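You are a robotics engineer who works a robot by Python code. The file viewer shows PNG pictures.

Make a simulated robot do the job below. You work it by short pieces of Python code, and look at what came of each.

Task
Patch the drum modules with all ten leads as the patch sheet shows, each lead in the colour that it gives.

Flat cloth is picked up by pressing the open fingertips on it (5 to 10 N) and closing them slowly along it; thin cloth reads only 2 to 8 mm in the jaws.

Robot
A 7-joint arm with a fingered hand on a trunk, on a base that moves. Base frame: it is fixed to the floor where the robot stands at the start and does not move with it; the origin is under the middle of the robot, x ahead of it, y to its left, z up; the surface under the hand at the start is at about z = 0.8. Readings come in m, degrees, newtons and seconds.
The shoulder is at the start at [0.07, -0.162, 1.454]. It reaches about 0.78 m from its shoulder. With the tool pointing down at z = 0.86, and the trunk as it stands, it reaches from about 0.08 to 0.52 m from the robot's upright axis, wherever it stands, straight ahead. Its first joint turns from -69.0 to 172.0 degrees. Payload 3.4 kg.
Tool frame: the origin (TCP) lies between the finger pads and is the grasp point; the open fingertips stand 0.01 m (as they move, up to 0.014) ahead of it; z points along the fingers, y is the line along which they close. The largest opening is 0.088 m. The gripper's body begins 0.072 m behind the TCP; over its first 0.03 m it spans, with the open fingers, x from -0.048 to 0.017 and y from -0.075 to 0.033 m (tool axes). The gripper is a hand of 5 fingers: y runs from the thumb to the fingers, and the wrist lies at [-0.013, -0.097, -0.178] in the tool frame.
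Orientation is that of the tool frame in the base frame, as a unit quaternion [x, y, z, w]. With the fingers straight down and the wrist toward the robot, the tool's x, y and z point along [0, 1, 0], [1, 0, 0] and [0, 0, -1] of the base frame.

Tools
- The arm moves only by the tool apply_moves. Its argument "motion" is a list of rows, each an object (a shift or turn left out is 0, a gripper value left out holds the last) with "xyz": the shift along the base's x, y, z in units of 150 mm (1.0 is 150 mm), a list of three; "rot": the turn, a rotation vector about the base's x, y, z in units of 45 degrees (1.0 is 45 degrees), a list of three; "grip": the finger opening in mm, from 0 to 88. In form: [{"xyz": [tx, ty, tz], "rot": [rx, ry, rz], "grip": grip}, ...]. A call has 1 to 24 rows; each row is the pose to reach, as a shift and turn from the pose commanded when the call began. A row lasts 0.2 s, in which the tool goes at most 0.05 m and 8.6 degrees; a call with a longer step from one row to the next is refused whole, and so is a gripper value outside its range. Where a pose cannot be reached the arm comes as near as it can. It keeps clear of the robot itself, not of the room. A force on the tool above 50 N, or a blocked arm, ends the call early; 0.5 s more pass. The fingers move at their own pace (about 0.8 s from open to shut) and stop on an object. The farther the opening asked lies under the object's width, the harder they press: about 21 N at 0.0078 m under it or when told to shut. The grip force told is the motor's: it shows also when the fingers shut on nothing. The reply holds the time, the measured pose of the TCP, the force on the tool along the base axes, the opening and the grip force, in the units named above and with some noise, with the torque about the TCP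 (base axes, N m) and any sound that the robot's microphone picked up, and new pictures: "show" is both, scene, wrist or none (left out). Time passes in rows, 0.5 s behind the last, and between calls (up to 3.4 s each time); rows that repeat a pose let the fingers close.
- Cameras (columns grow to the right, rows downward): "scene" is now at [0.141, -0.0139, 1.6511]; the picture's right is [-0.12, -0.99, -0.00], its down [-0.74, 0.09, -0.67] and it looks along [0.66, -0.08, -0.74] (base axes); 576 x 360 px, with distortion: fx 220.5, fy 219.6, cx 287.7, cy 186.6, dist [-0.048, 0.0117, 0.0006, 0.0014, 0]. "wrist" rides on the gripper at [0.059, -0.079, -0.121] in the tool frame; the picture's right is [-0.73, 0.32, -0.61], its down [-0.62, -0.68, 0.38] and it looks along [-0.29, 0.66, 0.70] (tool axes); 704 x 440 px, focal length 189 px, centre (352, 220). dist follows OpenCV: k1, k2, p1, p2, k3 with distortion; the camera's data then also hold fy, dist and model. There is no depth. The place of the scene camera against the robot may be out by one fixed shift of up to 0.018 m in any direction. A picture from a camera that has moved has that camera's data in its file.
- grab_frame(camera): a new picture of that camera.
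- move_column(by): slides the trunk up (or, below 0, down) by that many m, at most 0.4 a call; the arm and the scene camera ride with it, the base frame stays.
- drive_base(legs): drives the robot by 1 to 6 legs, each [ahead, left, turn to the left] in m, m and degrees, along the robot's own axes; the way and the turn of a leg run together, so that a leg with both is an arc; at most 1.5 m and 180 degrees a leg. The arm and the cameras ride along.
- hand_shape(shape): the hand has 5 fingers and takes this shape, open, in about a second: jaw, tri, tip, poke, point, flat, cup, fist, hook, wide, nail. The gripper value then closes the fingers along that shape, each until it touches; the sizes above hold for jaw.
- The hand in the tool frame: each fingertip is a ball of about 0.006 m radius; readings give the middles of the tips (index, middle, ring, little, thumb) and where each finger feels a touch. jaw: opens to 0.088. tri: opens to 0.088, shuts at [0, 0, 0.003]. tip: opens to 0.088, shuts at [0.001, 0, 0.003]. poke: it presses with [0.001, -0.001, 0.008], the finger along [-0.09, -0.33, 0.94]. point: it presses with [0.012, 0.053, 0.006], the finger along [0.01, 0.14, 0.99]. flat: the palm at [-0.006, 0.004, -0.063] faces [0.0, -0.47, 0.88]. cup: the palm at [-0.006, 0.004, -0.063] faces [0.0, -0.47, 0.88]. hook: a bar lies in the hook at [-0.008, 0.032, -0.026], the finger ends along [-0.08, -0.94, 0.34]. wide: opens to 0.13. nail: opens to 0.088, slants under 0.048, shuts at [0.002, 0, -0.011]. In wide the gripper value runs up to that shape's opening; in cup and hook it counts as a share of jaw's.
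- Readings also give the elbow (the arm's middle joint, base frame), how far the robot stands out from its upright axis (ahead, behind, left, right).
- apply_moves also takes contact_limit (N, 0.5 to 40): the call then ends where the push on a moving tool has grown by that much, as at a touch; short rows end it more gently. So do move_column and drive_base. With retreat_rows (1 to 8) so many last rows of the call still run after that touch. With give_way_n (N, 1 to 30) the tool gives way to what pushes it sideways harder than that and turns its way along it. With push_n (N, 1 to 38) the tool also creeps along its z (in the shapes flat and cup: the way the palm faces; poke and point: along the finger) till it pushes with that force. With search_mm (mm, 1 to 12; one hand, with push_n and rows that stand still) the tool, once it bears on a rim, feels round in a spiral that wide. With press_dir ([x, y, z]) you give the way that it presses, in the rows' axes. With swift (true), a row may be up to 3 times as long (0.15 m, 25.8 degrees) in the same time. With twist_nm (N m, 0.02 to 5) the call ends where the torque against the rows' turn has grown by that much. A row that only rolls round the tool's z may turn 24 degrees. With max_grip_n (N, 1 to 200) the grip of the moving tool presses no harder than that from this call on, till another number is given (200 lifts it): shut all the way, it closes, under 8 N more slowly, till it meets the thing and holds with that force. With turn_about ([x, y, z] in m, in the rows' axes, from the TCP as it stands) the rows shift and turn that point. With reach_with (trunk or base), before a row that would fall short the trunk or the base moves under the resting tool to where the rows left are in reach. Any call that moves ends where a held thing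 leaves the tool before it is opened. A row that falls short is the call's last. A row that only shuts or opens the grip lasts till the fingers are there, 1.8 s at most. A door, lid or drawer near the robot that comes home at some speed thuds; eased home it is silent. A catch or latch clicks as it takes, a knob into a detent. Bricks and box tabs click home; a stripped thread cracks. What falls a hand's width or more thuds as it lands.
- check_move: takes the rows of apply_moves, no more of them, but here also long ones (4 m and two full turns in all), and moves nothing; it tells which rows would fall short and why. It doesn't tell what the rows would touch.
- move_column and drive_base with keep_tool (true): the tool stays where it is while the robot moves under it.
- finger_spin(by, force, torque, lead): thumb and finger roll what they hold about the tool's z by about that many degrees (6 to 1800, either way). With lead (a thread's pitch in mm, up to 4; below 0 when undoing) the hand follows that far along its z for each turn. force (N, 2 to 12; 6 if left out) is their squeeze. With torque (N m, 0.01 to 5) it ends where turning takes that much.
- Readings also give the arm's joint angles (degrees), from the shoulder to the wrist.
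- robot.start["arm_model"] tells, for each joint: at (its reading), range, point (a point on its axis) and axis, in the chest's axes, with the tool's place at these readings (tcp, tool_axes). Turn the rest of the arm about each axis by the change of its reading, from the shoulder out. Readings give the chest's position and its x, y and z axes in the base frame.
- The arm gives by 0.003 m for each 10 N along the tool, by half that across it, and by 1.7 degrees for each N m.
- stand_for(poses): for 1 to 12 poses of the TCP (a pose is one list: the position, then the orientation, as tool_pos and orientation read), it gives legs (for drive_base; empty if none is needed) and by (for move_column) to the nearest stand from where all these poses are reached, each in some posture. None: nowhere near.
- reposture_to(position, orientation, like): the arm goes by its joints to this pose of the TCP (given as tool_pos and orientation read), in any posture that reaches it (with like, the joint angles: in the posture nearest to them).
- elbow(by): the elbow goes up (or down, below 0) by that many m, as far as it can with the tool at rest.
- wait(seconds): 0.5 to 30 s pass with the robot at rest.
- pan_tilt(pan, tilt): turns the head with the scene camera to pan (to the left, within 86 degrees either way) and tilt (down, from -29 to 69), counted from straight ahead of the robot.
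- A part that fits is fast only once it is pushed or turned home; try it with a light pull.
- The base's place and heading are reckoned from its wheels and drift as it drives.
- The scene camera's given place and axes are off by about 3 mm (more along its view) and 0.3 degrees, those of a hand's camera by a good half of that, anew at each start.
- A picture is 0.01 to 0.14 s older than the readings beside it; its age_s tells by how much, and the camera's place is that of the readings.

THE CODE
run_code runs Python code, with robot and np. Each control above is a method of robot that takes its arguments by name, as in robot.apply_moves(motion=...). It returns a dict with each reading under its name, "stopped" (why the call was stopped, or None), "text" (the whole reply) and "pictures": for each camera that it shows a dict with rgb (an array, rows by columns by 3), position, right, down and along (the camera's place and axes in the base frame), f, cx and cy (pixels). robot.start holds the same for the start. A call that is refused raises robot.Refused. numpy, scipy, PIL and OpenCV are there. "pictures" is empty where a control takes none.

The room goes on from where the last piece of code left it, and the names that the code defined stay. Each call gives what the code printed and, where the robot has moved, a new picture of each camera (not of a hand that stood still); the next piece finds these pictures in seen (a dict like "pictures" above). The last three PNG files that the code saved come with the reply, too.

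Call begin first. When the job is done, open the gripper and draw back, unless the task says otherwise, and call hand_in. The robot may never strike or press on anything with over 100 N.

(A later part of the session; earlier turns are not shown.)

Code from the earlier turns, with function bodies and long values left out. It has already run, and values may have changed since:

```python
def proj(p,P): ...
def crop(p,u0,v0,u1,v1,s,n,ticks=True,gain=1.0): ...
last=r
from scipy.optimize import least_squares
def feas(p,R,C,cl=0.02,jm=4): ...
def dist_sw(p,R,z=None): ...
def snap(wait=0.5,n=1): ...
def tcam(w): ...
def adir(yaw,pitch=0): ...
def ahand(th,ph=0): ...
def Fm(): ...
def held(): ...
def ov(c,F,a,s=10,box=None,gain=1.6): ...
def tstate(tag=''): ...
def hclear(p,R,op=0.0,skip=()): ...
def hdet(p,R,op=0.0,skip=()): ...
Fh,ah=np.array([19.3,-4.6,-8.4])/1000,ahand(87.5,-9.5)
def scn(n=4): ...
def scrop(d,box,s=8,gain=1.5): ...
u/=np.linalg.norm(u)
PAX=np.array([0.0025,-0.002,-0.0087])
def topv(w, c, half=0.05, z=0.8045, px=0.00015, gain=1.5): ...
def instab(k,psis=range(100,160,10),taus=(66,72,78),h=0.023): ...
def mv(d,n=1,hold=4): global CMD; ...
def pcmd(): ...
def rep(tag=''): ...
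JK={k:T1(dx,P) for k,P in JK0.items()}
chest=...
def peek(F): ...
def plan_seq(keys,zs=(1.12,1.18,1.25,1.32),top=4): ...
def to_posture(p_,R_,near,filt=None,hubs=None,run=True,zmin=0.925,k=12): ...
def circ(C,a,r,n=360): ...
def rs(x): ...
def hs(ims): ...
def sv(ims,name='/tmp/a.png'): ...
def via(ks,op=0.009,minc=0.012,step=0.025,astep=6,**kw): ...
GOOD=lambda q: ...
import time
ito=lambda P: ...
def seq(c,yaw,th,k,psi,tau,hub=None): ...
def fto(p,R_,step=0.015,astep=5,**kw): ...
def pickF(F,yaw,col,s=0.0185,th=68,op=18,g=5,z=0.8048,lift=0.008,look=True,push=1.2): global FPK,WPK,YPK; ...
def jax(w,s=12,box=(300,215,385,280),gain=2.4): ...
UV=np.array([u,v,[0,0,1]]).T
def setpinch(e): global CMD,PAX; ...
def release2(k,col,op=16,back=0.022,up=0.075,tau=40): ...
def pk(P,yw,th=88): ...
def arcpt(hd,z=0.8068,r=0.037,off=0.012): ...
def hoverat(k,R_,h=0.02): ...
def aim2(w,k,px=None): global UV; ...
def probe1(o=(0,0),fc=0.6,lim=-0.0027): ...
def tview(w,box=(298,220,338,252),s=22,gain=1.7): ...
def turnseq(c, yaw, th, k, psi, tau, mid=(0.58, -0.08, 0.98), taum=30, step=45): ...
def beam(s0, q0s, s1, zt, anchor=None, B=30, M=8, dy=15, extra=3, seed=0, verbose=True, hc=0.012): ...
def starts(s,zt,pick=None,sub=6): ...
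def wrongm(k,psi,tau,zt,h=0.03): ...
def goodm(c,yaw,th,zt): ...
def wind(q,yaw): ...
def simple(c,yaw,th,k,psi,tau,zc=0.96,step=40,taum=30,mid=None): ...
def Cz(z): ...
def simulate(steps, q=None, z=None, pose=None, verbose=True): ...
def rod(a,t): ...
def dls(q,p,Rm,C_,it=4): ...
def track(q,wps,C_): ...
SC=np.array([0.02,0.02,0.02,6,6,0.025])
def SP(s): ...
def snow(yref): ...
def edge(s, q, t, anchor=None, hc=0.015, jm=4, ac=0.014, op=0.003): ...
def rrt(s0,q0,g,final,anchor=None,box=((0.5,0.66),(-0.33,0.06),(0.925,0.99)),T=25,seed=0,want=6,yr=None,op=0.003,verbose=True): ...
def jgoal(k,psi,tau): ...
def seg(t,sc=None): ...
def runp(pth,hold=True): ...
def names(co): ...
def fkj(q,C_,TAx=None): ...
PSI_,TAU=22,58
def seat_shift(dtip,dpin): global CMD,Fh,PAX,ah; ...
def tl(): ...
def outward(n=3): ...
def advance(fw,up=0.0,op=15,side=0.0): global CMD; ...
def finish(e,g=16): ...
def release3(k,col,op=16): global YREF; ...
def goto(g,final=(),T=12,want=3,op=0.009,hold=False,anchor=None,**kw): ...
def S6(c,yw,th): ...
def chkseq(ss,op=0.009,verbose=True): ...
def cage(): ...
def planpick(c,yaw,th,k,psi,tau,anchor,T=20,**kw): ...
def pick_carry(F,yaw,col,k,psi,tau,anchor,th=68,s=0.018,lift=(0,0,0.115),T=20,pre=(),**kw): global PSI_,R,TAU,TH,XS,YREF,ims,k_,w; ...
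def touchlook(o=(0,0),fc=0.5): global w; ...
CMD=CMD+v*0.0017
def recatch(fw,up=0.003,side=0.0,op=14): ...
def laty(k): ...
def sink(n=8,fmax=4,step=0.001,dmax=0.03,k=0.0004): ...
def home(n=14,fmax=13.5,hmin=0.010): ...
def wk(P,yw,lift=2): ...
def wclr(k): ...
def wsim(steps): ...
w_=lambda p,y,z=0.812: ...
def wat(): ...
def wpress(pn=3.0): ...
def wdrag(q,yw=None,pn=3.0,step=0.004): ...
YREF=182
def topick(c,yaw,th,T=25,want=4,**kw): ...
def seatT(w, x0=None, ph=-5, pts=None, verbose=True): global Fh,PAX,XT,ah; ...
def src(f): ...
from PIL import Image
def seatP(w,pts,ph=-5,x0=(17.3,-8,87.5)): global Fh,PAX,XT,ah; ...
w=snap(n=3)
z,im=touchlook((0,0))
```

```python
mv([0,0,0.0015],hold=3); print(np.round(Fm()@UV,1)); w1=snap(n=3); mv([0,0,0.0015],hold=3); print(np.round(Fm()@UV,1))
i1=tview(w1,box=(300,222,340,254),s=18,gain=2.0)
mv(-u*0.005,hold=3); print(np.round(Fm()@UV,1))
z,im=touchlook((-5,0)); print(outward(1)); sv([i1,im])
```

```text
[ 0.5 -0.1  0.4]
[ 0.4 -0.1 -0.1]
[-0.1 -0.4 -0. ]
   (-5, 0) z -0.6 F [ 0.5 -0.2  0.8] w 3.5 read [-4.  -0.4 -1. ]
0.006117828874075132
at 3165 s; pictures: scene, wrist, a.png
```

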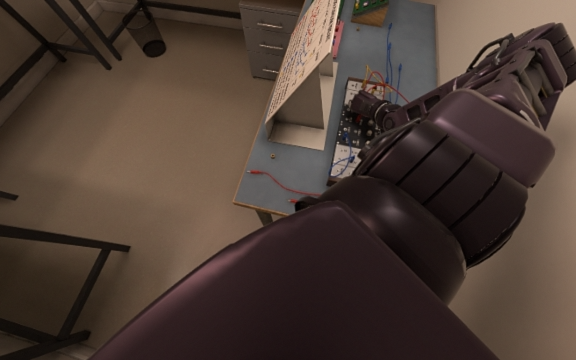

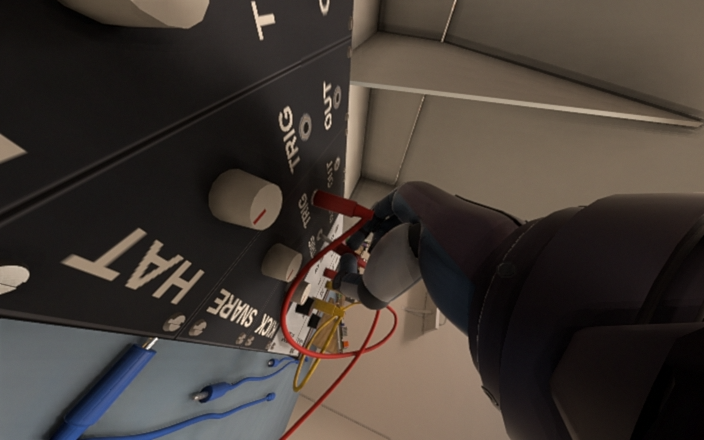

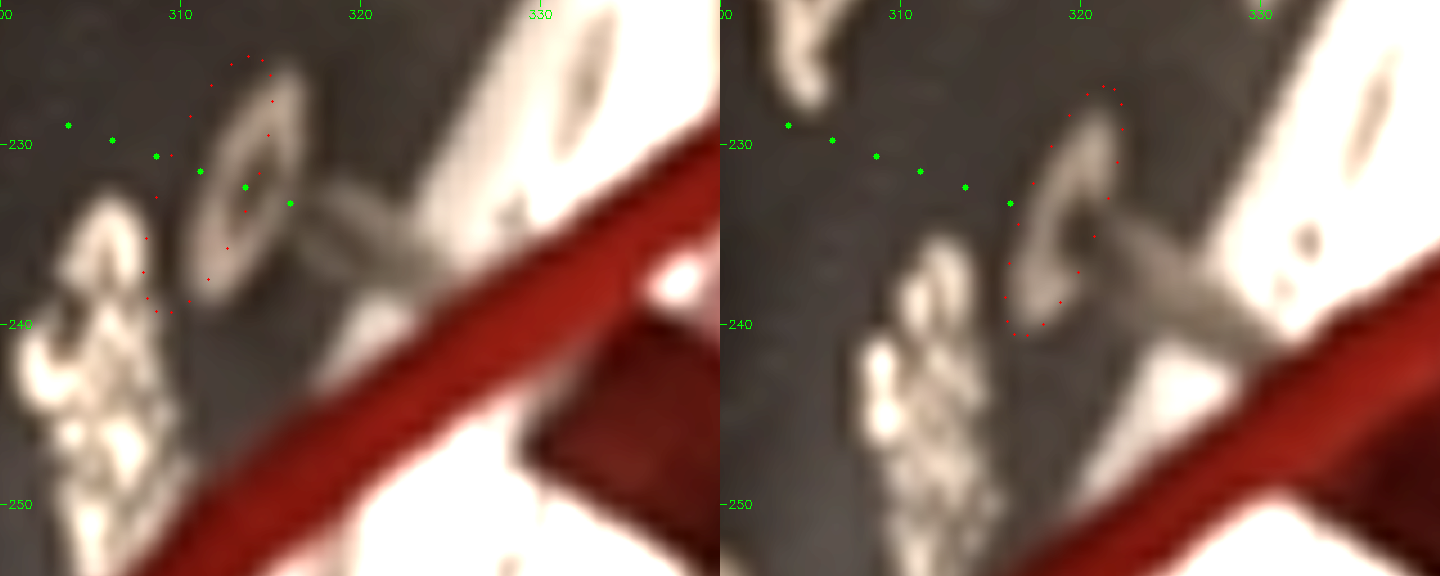

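```python
seat_shift(0.0048,0.0); print(np.round(CMD@UV*1000,1),np.round(pcmd()@UV*1000,1))
def straighten2(fz=1.2,n=12,st=0.0014):
    for i in range(n):
        e=pcmd(); d=-e[:2]; nn=np.linalg.norm(d)
        if nn<0.0003: break
        f=Fm()[2]; mv(np.r_[d/nn*min(nn,st),-0.0005 if f<fz-0.5 else (0.0004 if f>fz+0.7 else 0)],hold=3); rep('str')
        if not held(): return False
    return True
ok=straighten2(n=4); w=snap(n=3); print(outward(1)); sv([tview(w,box=(300,222,340,254),s=18,gain=2.0),jax(w,s=9)])
```

```text
tip moved [ 4.6 -0.  -1.4] axis [-0.35  0.23 -0.91]
[-0.4 -0.  -2.2] [10.3 -7.  25.6]
  str pinch cmd 9.2 -6.2 h 25.1 read 9.5 -7.2 25.0 | F 0.3 0.0 1.1 w 3.2 g 3 
  str pinch cmd 8.0 -5.4 h 25.1 read 8.6 -5.4 25.2 | F 0.1 -0.2 0.1 w 3.4 g 3 
  str pinch cmd 6.9 -4.6 h 24.6 read 7.8 -5.1 25.2 | F 0.6 -0.4 1.7 w 3.4 g 3 
  str pinch cmd 5.7 -3.8 h 24.6 read 5.6 -4.1 24.1 | F 0.3 -0.3 1.8 w 2.3 g 3 
0.006248188624874399
at 3169 s; pictures: scene, wrist, a.png
```

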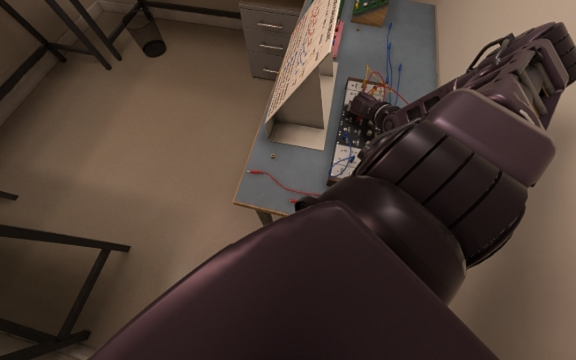

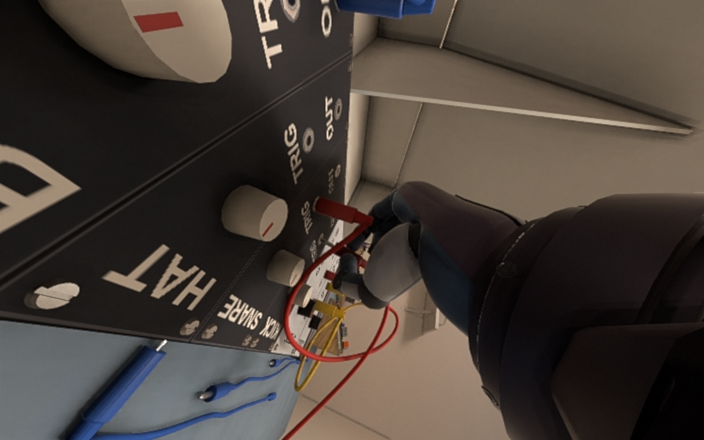

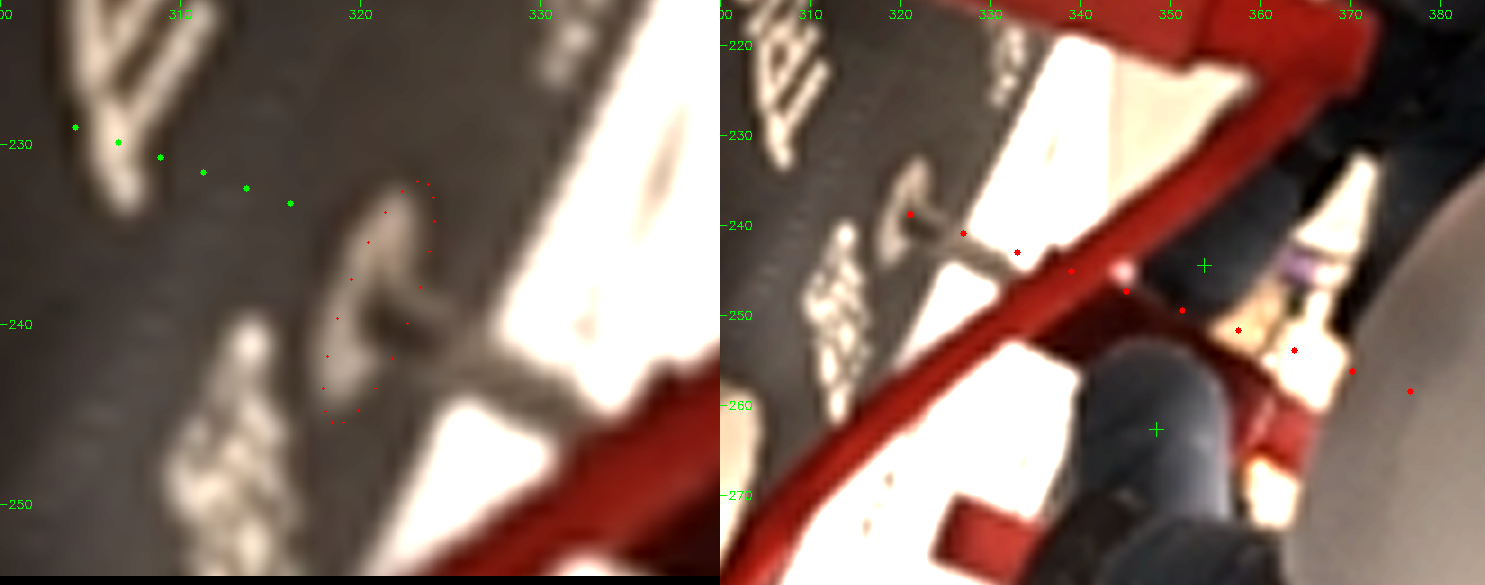

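```python
mv([0,0,0.0007],hold=4); rep('ease')
for i in range(6):
    f=Fm()[2]; mv(np.r_[-adir(PSI_)[:2]*0.0012,-0.0003 if f<0.2 else (0.0003 if f>0.9 else 0)],hold=4); rep('str')
    if last['grip_width']<0.0017: break
w=snap(n=2,wait=0); print(outward(1)); sv([tview(w,box=(300,222,340,254),s=18,gain=2.0),jax(w,s=9)])
```

```text
ease pinch cmd 5.7 -3.8 h 25.3 read 6.6 -4.9 25.4 | F -0.2 -0.2 0.1 w 1.9 g 4 
  str pinch cmd 4.7 -3.2 h 25.0 read 5.9 -4.1 24.0 | F 0.3 -0.3 1.6 w 1.9 g 3 
  str pinch cmd 3.7 -2.5 h 25.3 read 4.0 -3.8 25.4 | F 0.0 -0.7 2.0 w 1.9 g 3 
  str pinch cmd 2.7 -1.8 h 25.6 read 2.9 -1.8 25.1 | F 0.2 -0.4 1.7 w 1.8 g 3 
  str pinch cmd 1.7 -1.1 h 25.9 read 3.4 -0.3 25.0 | F -0.1 -0.3 -0.1 w 1.8 g 3 
  str pinch cmd 0.7 -0.4 h 25.6 read 3.1 -0.2 25.5 | F 0.3 -0.2 0.3 w 1.9 g 3 
  str pinch cmd -0.2 0.2 h 25.6 read 0.2 -1.0 25.5 | F 0.6 -0.4 0.6 w 2.8 g 3 
0.005633096274965917
at 3178 s; pictures: scene, wrist, a.png
```

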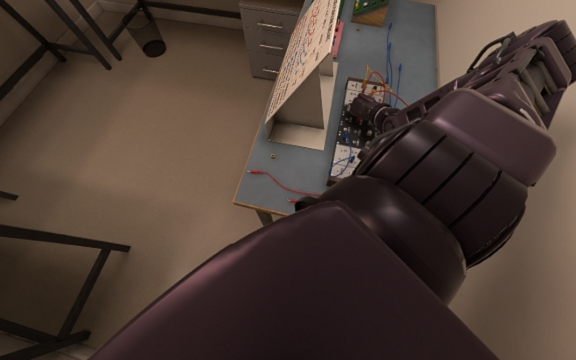

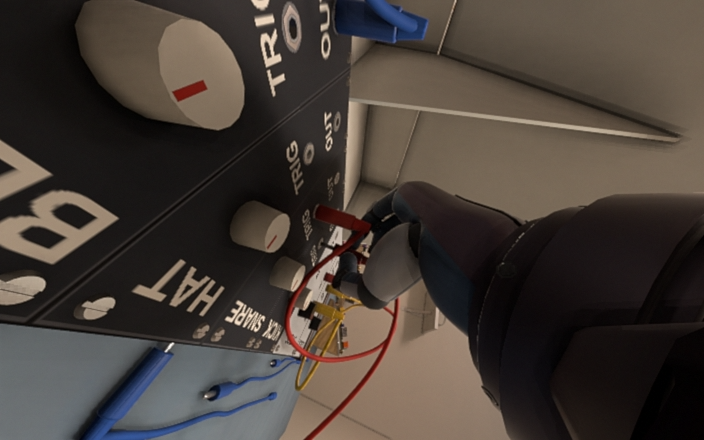

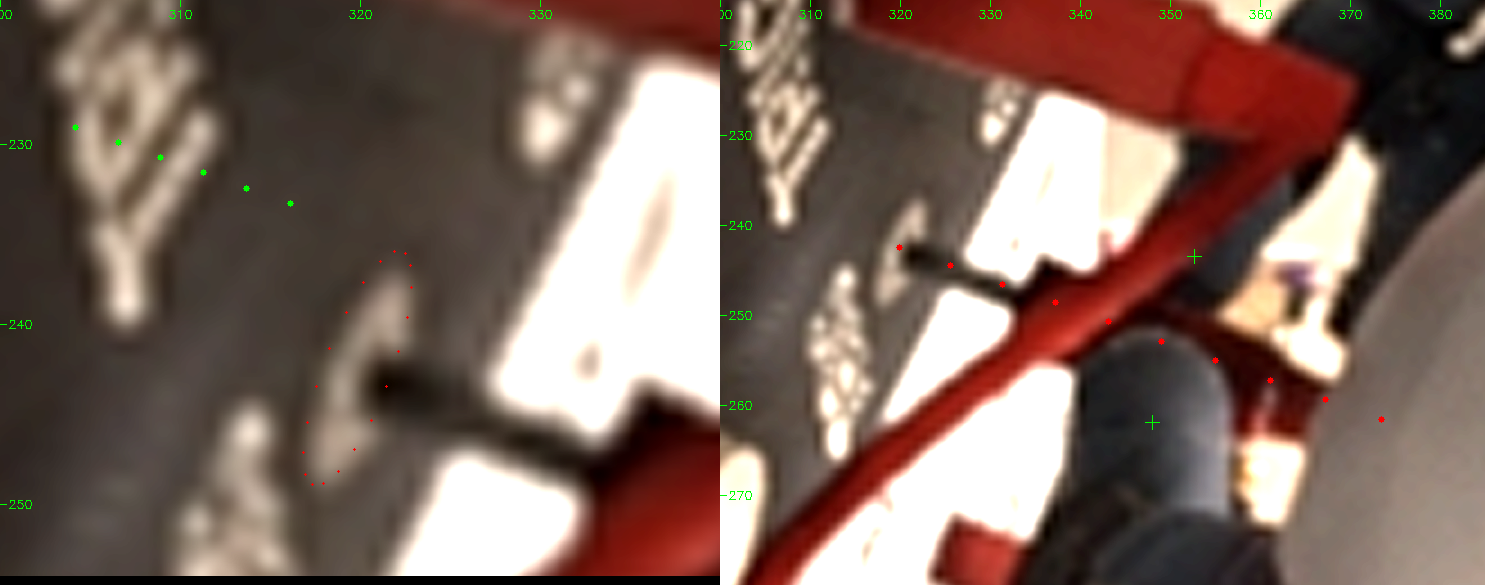

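```python
for i in range(5):
    mv([0,0,-0.0008],hold=3); rep('sink')
    if Fm()[2]>2.0 or last['grip_width']<0.0015: break
w=snap(n=2,wait=0); print(outward(1)); sv([tview(w,box=(300,222,340,254),s=18,gain=2.0),jax(w,s=9)])
```

```text
sink pinch cmd -0.2 0.2 h 24.8 read 0.4 0.2 24.3 | F -0.0 -0.4 0.6 w 2.9 g 3 
  sink pinch cmd -0.2 0.2 h 24.0 read 0.5 0.3 24.2 | F 0.2 -0.7 0.8 w 3.4 g 3 
  sink pinch cmd -0.2 0.2 h 23.2 read -0.6 0.2 24.0 | F 0.0 -0.2 1.6 w 3.2 g 3 
  sink pinch cmd -0.2 0.2 h 22.4 read -0.6 0.2 24.0 | F -0.6 -0.2 1.3 w 3.2 g 3 
  sink pinch cmd -0.2 0.2 h 21.6 read 0.9 0.8 21.6 | F 0.3 -0.2 2.0 w 2.0 g 3 
0.006771441591714291
at 3183 s; pictures: scene, wrist, a.png
```

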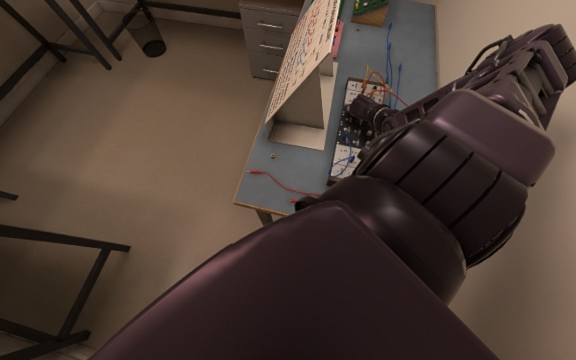

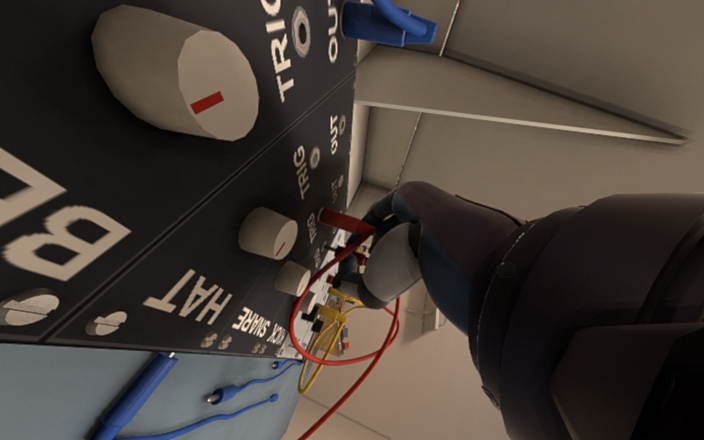

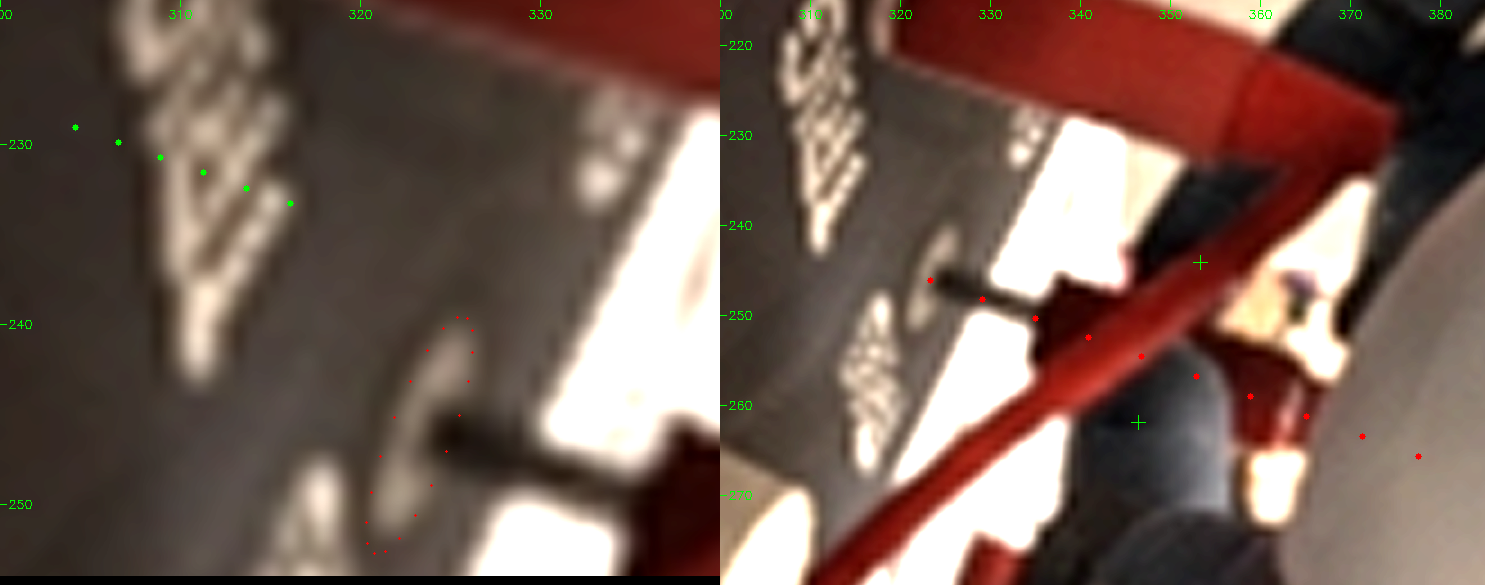

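```python
w=recatch(0.006,up=0.005); sv([jax(w,s=10)])
```

```text
room (0.0118, 'knob')
  shut w 5.4 f 6.1 Fz 0.0 sep 19.4 I[  3.7   7.2 -10.8] T[  2.5 -12.1 -12.4] t0[-0.8 -4.4 -0.2] t4[-0.9  6.  -0.2]
  outward 0.001028207991716418 mid [ 3.2  0.2 27.3] F [-0.2 -0.1  0.2]
at 3188 s; pictures: scene, wrist, a.png
```

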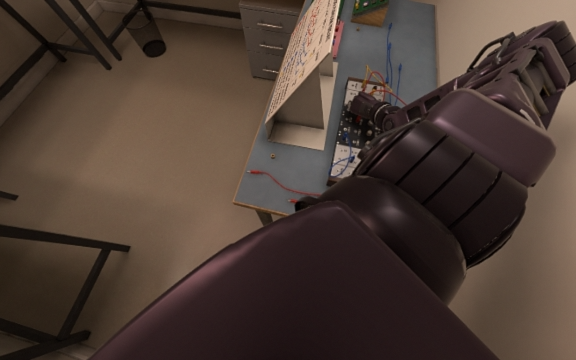

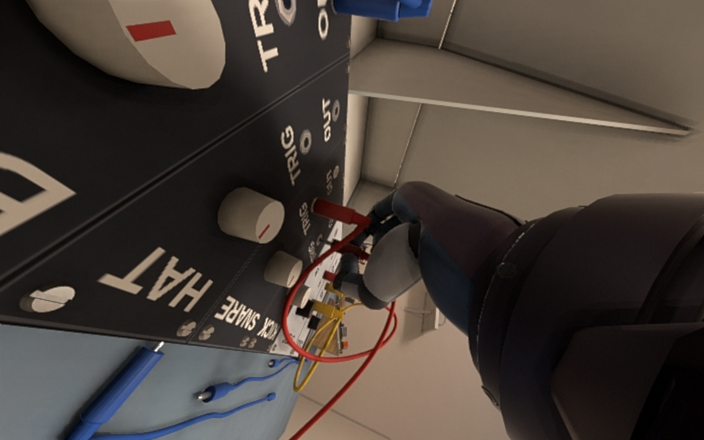

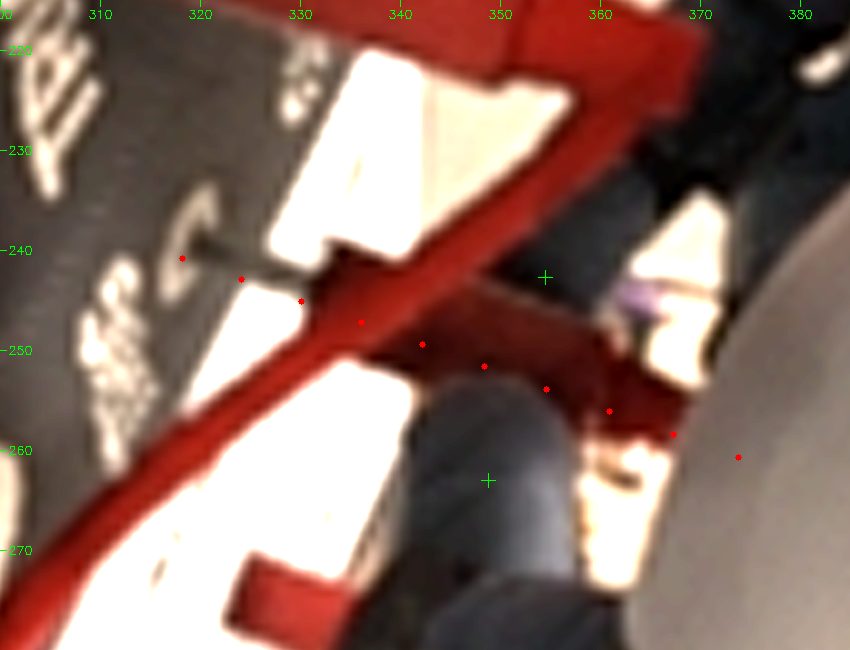

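```python
ok,wa,wb=finish(np.r_[adir(PSI_)[:2]*0.001,0.027]); print(ok); sv([jax(wa,s=8),jax(wb,s=8)])
```

```text
str pinch cmd 0.0 0.0 h 26.5 read 1.1 0.1 26.1 | F 0.1 0.2 0.9 w 5.4 g 5 
   pinch cmd 0.0 0.0 h 25.5 read 1.7 0.6 27.0 | F 0.4 0.0 2.3 w 5.8 g 6 
   pinch cmd 0.0 0.0 h 24.5 read 2.2 0.4 25.1 | F 0.2 0.0 3.2 w 5.8 g 6 
   pinch cmd 0.0 0.0 h 23.5 read 1.4 -0.5 23.1 | F 0.1 -0.4 2.1 w 5.9 g 6 
 w 5.9 f 5.9 Fz 2.1 sep 19.4 I[  3.7   7.2 -10.8] T[  2.5 -12.1 -12.4] t0[-0.4 -4.5 -0.2] t4[-0.2  4.8  0. ]
   pinch cmd 0.0 0.0 h 23.0 read 1.4 -0.1 24.5 | F 0.7 -0.1 0.4 w 5.0 g 16 
   pinch cmd -0.1 -0.0 h 21.5 read 1.1 1.2 24.1 | F 0.6 0.3 2.9 w 5.1 g 16 
   pinch cmd -0.0 -0.0 h 20.0 read 1.0 -0.6 24.0 | F -0.5 -0.1 5.2 w 4.9 g 16 
   pinch cmd -0.1 -0.0 h 19.0 read 1.1 -0.7 23.8 | F -0.5 -0.2 6.1 w 4.9 g 16 
   pinch cmd -0.1 -0.0 h 18.0 read 1.4 0.4 22.3 | F -0.2 -0.9 7.3 w 4.9 g 16 
   pinch cmd -0.3 -0.3 h 17.0 read 1.5 -0.3 21.9 | F -0.4 0.7 8.2 w 4.9 g 16 
   pinch cmd -0.3 -0.3 h 16.0 read 0.5 0.1 21.1 | F 0.2 -0.1 8.9 w 4.9 g 17 
   pinch cmd -0.3 -0.4 h 15.0 read 0.9 0.0 20.8 | F -0.5 -0.4 10.5 w 5.0 g 16 
   pinch cmd -0.5 -0.6 h 14.0 read 0.2 -1.2 17.1 | F -0.1 -0.1 8.5 w 4.8 g 16 ['heard: snap']
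 w 4.8 f 16.2 Fz 8.5 sep 15.7 I[  4.5   6.1 -11.2] T[  2.   -9.4 -12. ] t0[-1.4 -3.7 -0.3] t4[ 0.6  3.3 -0.7]
True
at 3206 s; pictures: scene, wrist, a.png
```

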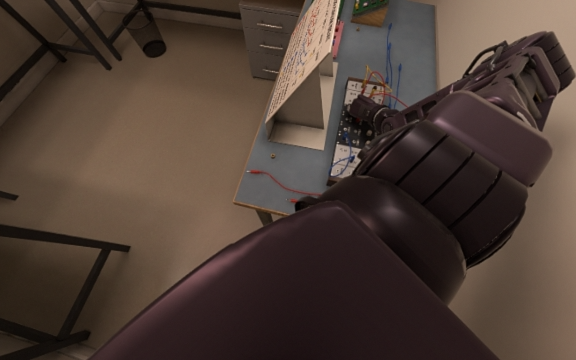

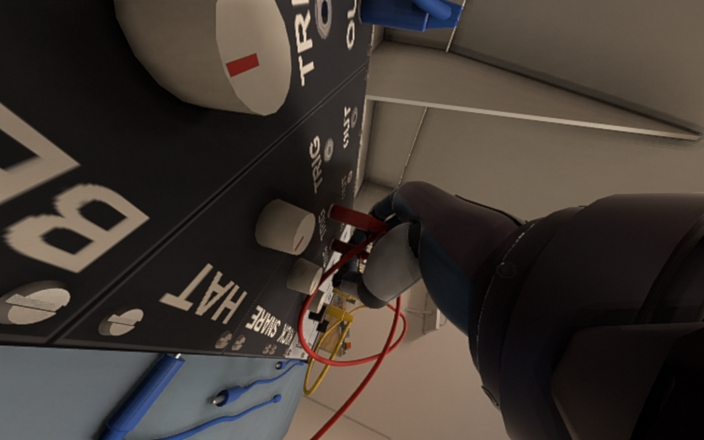

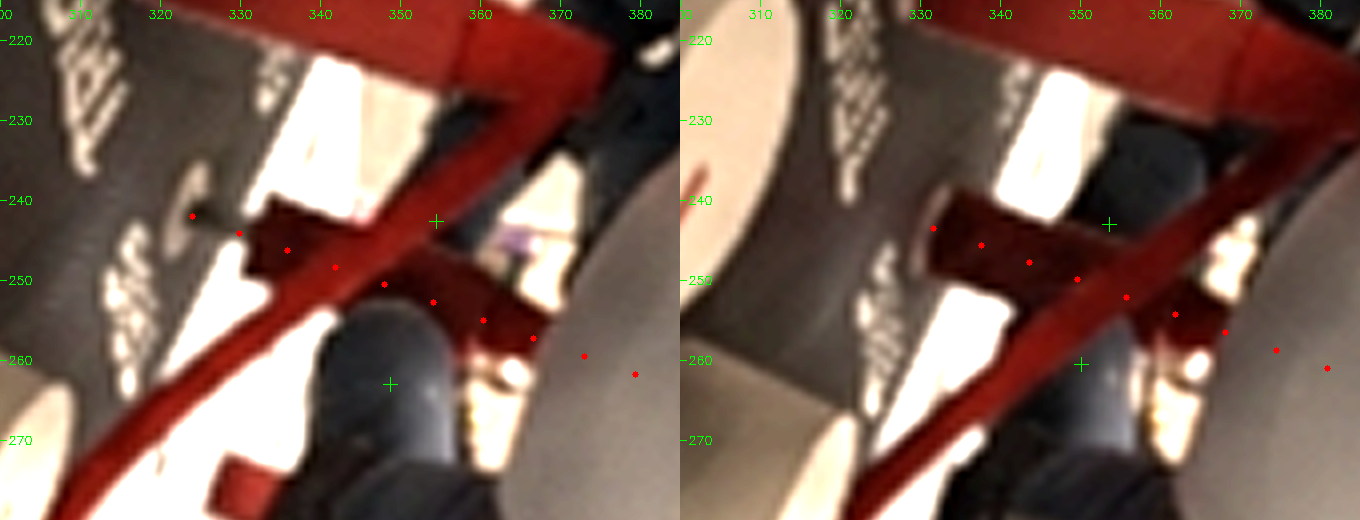

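```python
release3('KT','r'); w=snap(n=3); d=scn()
sv([topv(w,(0.62,0.0),half=0.15,px=0.0004)]); Image.fromarray(scrop(d,(300,20,460,200),s=5)).save('/tmp/s.png'); print(snow(YREF))
```

```text
out ([(0.0095, 'knob'), (0.0229, 'ST')], np.float64(37.32961552749843), np.float64(0.06038657387764842))
  released None [ 0.2  0.5 -0.4] [-3.7, 105.2, -62.7, 98.3, 101.1, 26.1, -46.5] 0.06112289197954659
[  0.495   -0.0725   0.9478 264.6924 126.117    1.2738]
at 3215 s; pictures: scene, wrist, a.png, s.png
```

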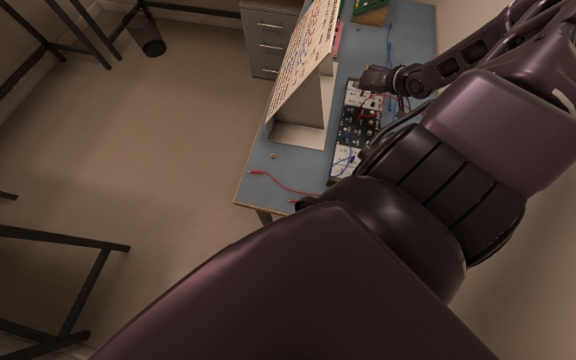

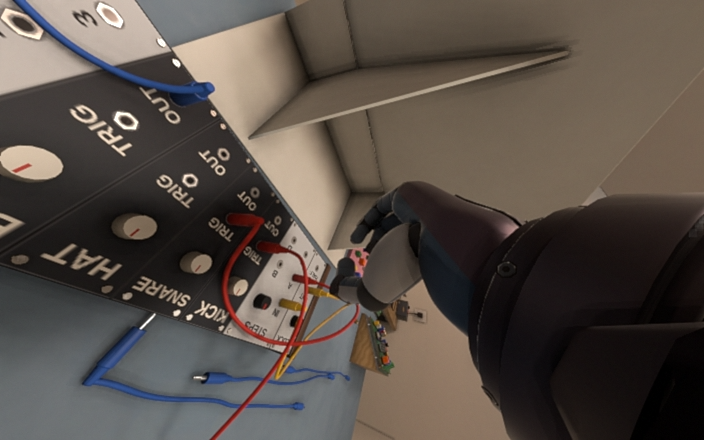

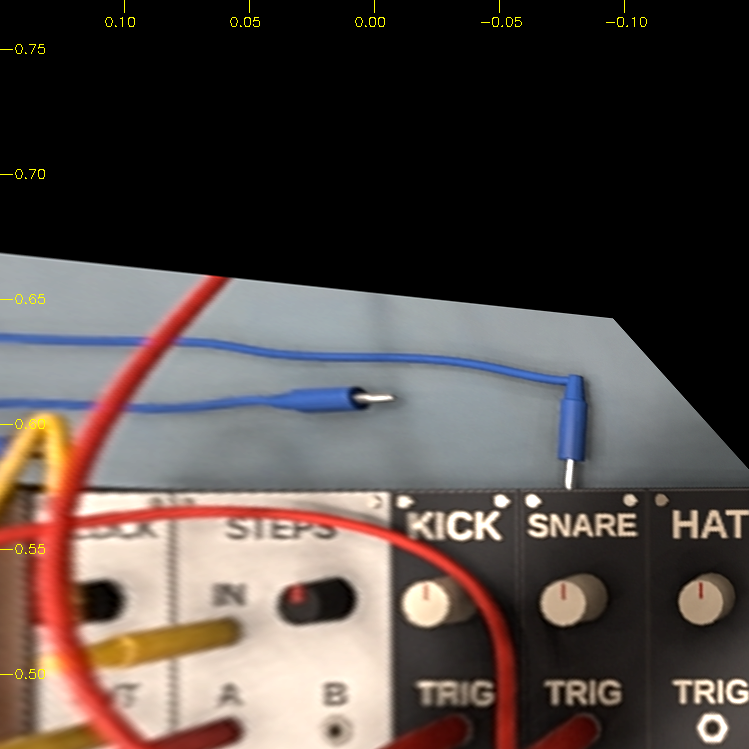

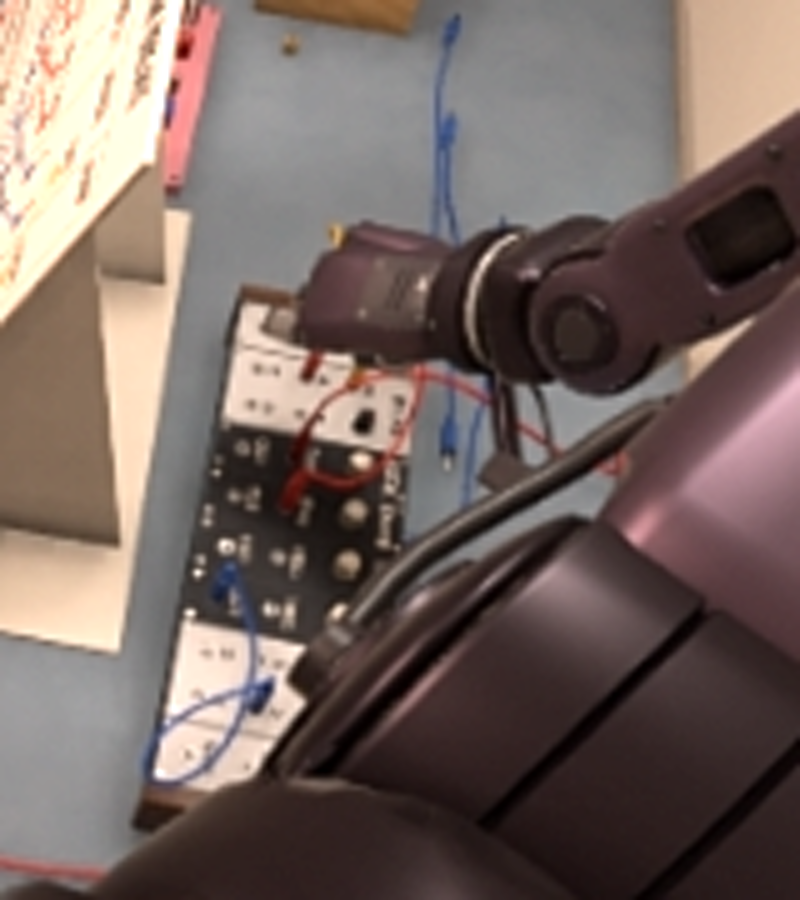

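```python
s=snow(YREF); ss=[S6([0.53,-0.07,0.975],262,115),S6([0.62,-0.03,0.96],240,100)]
if chkseq(ss): runp(ss,False)
w=snap(n=3); sv([topv(w,(0.66,0.0),half=0.15,px=0.0004)])
```

```text
[0.53, -0.07, 0.975, 262.0, 115.0, 1.274] m 35 arm 70 hand 67 KT [-12, 112, -62, 92, 72, 30, -3]
    [0.62, -0.03, 0.96, 240.0, 100.0, 1.274] m 35 arm 53 hand 50 wall [-31, 105, -56, 64, 58, 43, 44]
   [0.53, -0.07, 0.98, 262.0, 115.0, 1.27] w 16.8 f 0.0 [-14, 113, -61, 92, 73, 31, -3] 0.097
   [0.62, -0.03, 0.96, 240.0, 100.0, 1.27] w 16.8 f 0.0 [-31, 105, -57, 65, 58, 42, 43] 0.052
at 3219 s; pictures: scene, wrist, a.png
```

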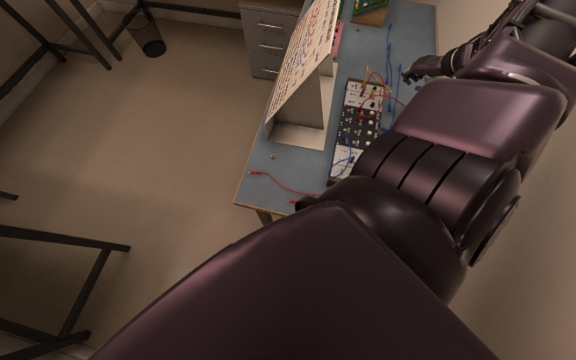

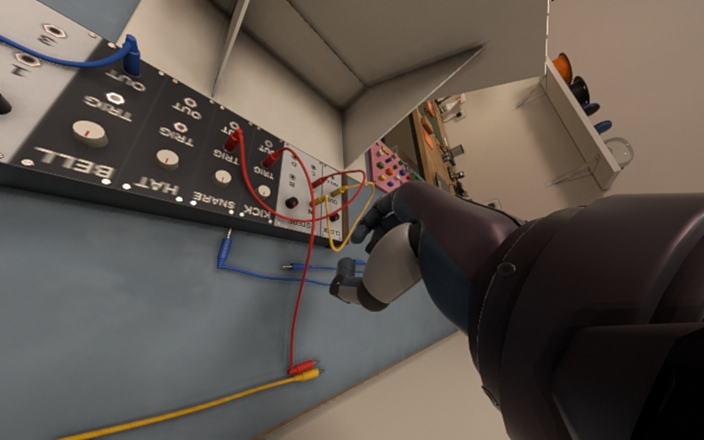

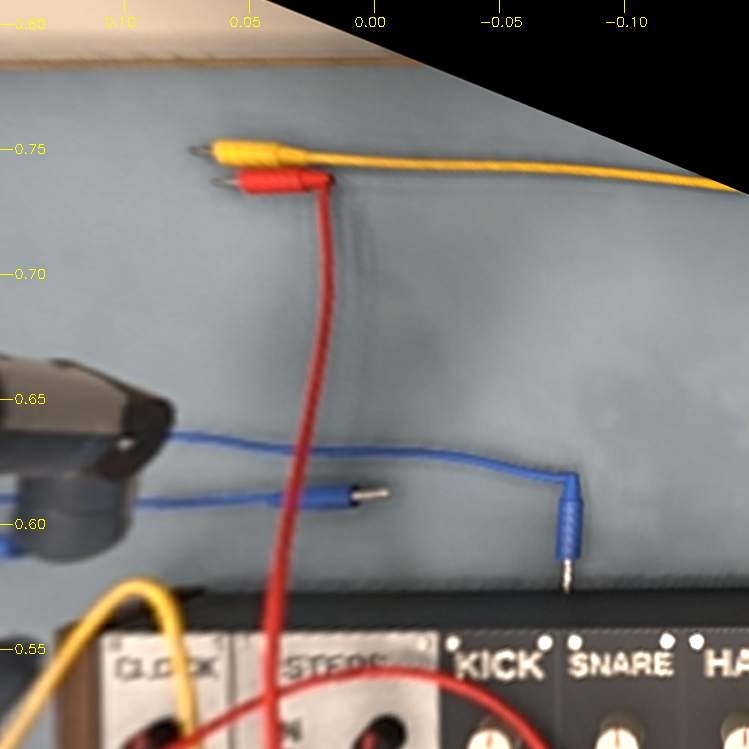

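```python
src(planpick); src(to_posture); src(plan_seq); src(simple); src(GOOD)
print(chest()[0], SC)
for x in (0.737,0.72,0.70,0.68):
    print(x,[ (yw,round(hclear(*SP(np.r_[x,0.036,0.8048,yw,68,1.2]),0.009)[0]*1000),hclear(*SP(np.r_[x,0.036,0.8048,yw,68,1.2]),0.009)[1],round(dist_sw(*SP(np.r_[x,0.036,0.8048,yw,68,1.2]),1.15),3)) for yw in (60,90,120,150)])
sv([crop(w,270,150,350,240,9,None,gain=1.6,ticks=True)])
```

```text
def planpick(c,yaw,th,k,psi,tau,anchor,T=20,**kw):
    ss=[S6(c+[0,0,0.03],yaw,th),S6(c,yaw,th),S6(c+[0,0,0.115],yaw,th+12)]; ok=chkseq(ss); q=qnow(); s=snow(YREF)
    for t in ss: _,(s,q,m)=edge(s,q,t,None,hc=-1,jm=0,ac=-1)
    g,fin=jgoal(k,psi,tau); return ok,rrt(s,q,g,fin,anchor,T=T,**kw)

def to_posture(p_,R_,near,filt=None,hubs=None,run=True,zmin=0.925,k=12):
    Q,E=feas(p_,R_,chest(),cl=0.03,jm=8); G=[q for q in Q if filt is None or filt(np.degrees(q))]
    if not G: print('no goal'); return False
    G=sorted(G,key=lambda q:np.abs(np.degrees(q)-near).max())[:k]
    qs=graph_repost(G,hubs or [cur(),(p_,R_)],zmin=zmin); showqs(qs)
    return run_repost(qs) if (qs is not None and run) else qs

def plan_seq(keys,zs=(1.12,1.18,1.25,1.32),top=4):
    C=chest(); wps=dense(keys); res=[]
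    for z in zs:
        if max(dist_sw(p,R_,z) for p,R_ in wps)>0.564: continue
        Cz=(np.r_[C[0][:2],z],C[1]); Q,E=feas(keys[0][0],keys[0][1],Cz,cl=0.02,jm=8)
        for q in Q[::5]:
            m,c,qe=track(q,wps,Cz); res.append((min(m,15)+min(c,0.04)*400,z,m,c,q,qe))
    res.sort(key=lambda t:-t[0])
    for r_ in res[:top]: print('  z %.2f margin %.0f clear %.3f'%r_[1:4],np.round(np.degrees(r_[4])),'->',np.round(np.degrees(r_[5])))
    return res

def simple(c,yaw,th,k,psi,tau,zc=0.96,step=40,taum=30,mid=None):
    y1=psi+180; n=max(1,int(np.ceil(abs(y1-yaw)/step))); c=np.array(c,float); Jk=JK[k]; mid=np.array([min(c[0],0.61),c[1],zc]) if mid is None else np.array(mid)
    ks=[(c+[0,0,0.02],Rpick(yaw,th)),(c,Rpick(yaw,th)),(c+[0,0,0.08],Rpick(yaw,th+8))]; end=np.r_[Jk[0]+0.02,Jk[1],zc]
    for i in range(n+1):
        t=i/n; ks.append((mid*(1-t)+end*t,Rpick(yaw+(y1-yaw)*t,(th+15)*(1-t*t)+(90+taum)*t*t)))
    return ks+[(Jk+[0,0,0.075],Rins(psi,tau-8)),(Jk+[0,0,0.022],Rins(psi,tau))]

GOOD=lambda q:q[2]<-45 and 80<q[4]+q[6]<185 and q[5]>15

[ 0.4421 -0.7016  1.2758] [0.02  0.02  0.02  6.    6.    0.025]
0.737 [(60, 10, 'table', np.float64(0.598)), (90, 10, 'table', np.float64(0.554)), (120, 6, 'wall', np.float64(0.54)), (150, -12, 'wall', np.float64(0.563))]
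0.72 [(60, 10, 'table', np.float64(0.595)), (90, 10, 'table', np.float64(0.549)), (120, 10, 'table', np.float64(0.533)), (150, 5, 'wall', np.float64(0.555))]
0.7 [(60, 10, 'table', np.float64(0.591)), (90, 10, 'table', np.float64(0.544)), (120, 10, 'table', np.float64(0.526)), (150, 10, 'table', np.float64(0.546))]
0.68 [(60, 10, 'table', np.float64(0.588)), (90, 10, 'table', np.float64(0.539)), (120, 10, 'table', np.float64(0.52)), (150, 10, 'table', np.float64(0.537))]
at 3219 s; pictures: a.png
```

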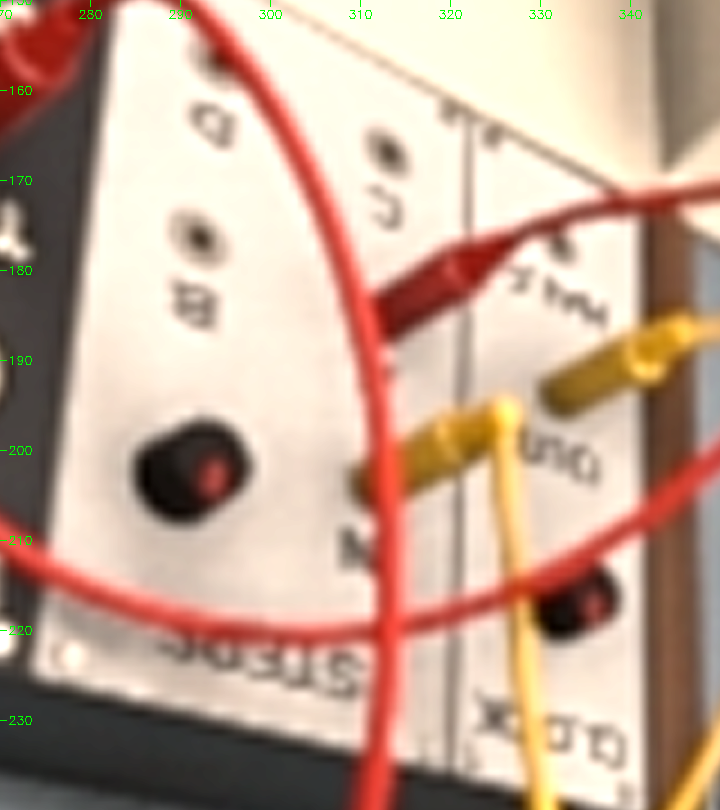

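```python
instab('C',psis=range(35,80,5),taus=(50,55,60),h=0.02)
c=np.array([0.737,0.036,0.8048]); t0=time.time()
res=plan_seq(simple(c,90,68,'C',55,55),zs=(1.06,1.10,1.14)); print(time.time()-t0)
for z in (1.06,1.12):
    Q,E=feas(*SP(np.r_[c,90,68,z]),Cz(z),cl=0.02,jm=8); print(z,len(Q)); 
    for q in Q[::max(1,len(Q)//8)]: print(np.round(np.degrees(q)))
```

```text
35 50: -16 sheet r0 | 55: -23 sheet r0 | 60: -28 sheet r0
40 50:  -3 sheet r0 | 55: -10 sheet r0 | 60: -14 sheet r0
45 50:   9 sheet r0 | 55:   3 sheet r0 | 60:   0 sheet r0
50 50:  13 A     r45 | 55:  13 case  r0 | 60:   7 case  r0
55 50:  11 A     r75 | 55:  11 A     r82 | 60:   7 case  r0
60 50:   9 A     r85 | 55:   9 A     r90 | 60:   7 case  r91
65 50:   7 A     r90 | 55:   7 A     r90 | 60:   7 case  r94
70 50:   4 A     r92 | 55:   5 A     r93 | 60:   5 A     r95
75 50:   2 A     r93 | 55:   2 A     r94 | 60:   3 A     r93
0.05239272117614746
1.06 0
1.12 0
at 3219 s; pictures: none, as the robot has not moved
```

```python
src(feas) 
for (x,y) in ((0.737,0.036),(0.71,0.036),(0.68,0.03),(0.737,-0.02),(0.71,-0.02),(0.68,-0.03),(0.65,-0.03)):
    row=[]
    for yw in (60,75,90,105,120):
        b=[]
        for z in (1.06,1.12,1.18,1.24):
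            k=SP(np.r_[x,y,0.8048,yw,68,z])
            if dist_sw(*k,z)>0.562: b.append('-'); continue
            Q,E=feas(*k,Cz(z),cl=0.012,jm=5); b.append(str(len(Q)))
        row.append('%d:%s'%(yw,','.join(b)))
    print((x,y),' '.join(row))
```

```text
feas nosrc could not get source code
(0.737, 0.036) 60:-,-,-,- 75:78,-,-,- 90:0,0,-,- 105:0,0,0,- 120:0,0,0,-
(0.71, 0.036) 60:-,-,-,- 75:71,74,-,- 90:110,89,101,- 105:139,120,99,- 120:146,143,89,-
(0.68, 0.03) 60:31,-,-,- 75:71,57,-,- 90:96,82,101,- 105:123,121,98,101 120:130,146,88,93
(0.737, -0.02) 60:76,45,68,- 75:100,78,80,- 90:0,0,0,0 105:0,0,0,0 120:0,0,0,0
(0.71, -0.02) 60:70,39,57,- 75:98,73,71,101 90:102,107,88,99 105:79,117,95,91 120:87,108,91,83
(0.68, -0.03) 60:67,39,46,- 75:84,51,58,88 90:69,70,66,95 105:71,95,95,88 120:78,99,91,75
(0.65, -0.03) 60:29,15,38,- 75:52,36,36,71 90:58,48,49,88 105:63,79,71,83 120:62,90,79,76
at 3219 s; pictures: none, as the robot has not moved
```

```python
c=np.array([0.737,0.036,0.8048])
for yw in (78,82,86):
    for z in (1.04,1.08,1.12):
        k=SP(np.r_[c,yw,68,z]); Q,E=feas(*k,Cz(z),cl=0.012,jm=5); print(yw,z,len(Q),'%.3f'%dist_sw(*k,z),hclear(*k,0.009))
z=1.08; k=SP(np.r_[c,80,68,z]); Q,E=feas(*k,Cz(z),cl=0.012,jm=5)
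for q in Q[::max(1,len(Q)//12)]: print(np.round(np.degrees(q)))
print(hdet(*SP(np.r_[c,90,68,z]),0.009))
```

```text
78 1.04 90 0.541 (0.0096, 'table')
78 1.08 73 0.549 (0.0096, 'table')
78 1.12 95 0.559 (0.0096, 'table')
82 1.04 101 0.535 (0.0096, 'table')
82 1.08 91 0.543 (0.0096, 'table')
82 1.12 100 0.554 (0.0096, 'table')
86 1.04 0 0.530 (0.0096, 'table')
86 1.08 0 0.538 (0.0096, 'table')
86 1.12 0 0.548 (0.0096, 'table')
[-61. 107. -20.  47. -68.  44. -45.]
[ -51.   94.    3.   47. -101.   59.  -43.]
[-52.  98.  -5.  47.  88. -55. 138.]
[ 36.  48.  73.  47. 126.  71. -97.]
[  55.   46.   92.   47.   97.   57. -103.]
[  73.   49.  111.   47.   62.   43. -100.]
[ 91.  55. 130.  47.  16.  33. -81.]
[ -22.   87.   -7.   47. -118.   67.  -46.]
[ 31.  49.  68.  47. -46. -74.  86.]
[ 49.  46.  87.  47. -75. -61.  78.]
[  68.   48.  106.   47. -107.  -47.   78.]
[  86.   53.  124.   47. -149.  -35.   92.]
[-22.  81.   7.  47.  50. -73. 130.]
{'BO': np.float64(0.19088261258354566), 'M2': np.float64(0.22036397944403796), 'CLK': np.float64(0.13481978388566362), 'IN': np.float64(0.09287760000555119), 'ST': np.float64(0.1234984440481099), 'A': np.float64(0.11927893606331587), 'KT': np.float64(0.11321093827536534), 'knob': np.float64(0.08876811150244178), 'case': np.float64(0.07846915108306961), 'sheet': np.float64(0.20800000000000002), 'wall': np.float64(0.014100000000000064), 'nut': np.float64(0.4198552349673731), 'tips': np.float64(0.137), 'table': np.float64(-0.001076288630575628)}
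at 3219 s; pictures: none, as the robot has not moved
```

```python
YREF=240; res=plan_seq(simple(c,82,68,'C',55,55),zs=(1.04,1.08,1.12))
pth=topick(c,82,68,T=30,want=3,box=((0.55,0.70),(-0.3,0.04),(0.94,1.0)))
```

```text
nodes 180 solutions 0 30s
at 3219 s; pictures: none, as the robot has not moved
```

```python
def fams(c,yaw,th,z,sub=10,cl=0.014,jm=8):
    s=np.r_[c,yaw,th,z]; Q,E=feas(*SP(s),Cz(z),cl=cl,jm=jm); out=[]
    for q in Q:
        if all(np.abs(q-o).max()>np.radians(45) for o in out): out.append(q)
    return s,out
anchor=np.r_[JK['KT']+[0,0,0.04],0.315]
s0,Qs=fams(c,82,68,1.10); g,fin=jgoal('C',55,55)
for q in Qs:
    ok,(s1,q1,m)=edge(s0,q,np.r_[c+[-0.03,-0.01,0.13],82,80,1.10],None,hc=-1,jm=3,ac=0.008)
    print(np.round(np.degrees(q)),ok,round(m))
    if ok: p_=rrt(s1,q1,g,fin,anchor,T=7,want=2,box=((0.52,0.68),(-0.25,0.04),(0.95,1.02)))
```

```text
[ 26.  49.  66.  46. 140.  73. -92.] False 5
[  54.   46.   97.   46.   94.   53. -104.] True 8
  nodes 50 solutions 0 7s
[ 76.  52. 122.  46.  47.  35. -95.] True 25
  nodes 34 solutions 0 7s
[ 90.  58. 139.  46.   1.  30. -74.] True 13
  nodes 40 solutions 0 7s
[  72.   87. -117.   46. -106.   58.  -44.] False 6
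[  30.   88.  -71.   46. -110.   60.  -44.] False 3
[ -10.   85.  -22.   46. -118.   64.  -46.] True 6
  nodes 26 solutions 0 7s
[ 26.  49.  66.  46. -40. -73.  88.] False 5
[ 54.  46.  97.  46. -86. -53.  76.] True 8
  nodes 48 solutions 0 7s
[  76.   52.  122.   46. -133.  -35.   85.] True 23
  nodes 37 solutions 0 7s
[  72.   87. -117.   46.   74.  -58.  136.] False 6
[ 30.  88. -71.  46.  70. -60. 136.] False 3
[-10.  85. -22.  46.  62. -64. 134.] True 6
  nodes 2 solutions 2 1s
  margin 9 end [ -3. 101. -36. 103.   6. -47.  54.]
     [0.46, 0.01, 0.94, 235.0, 133.0, 1.1]
at 3219 s; pictures: none, as the robot has not moved
```

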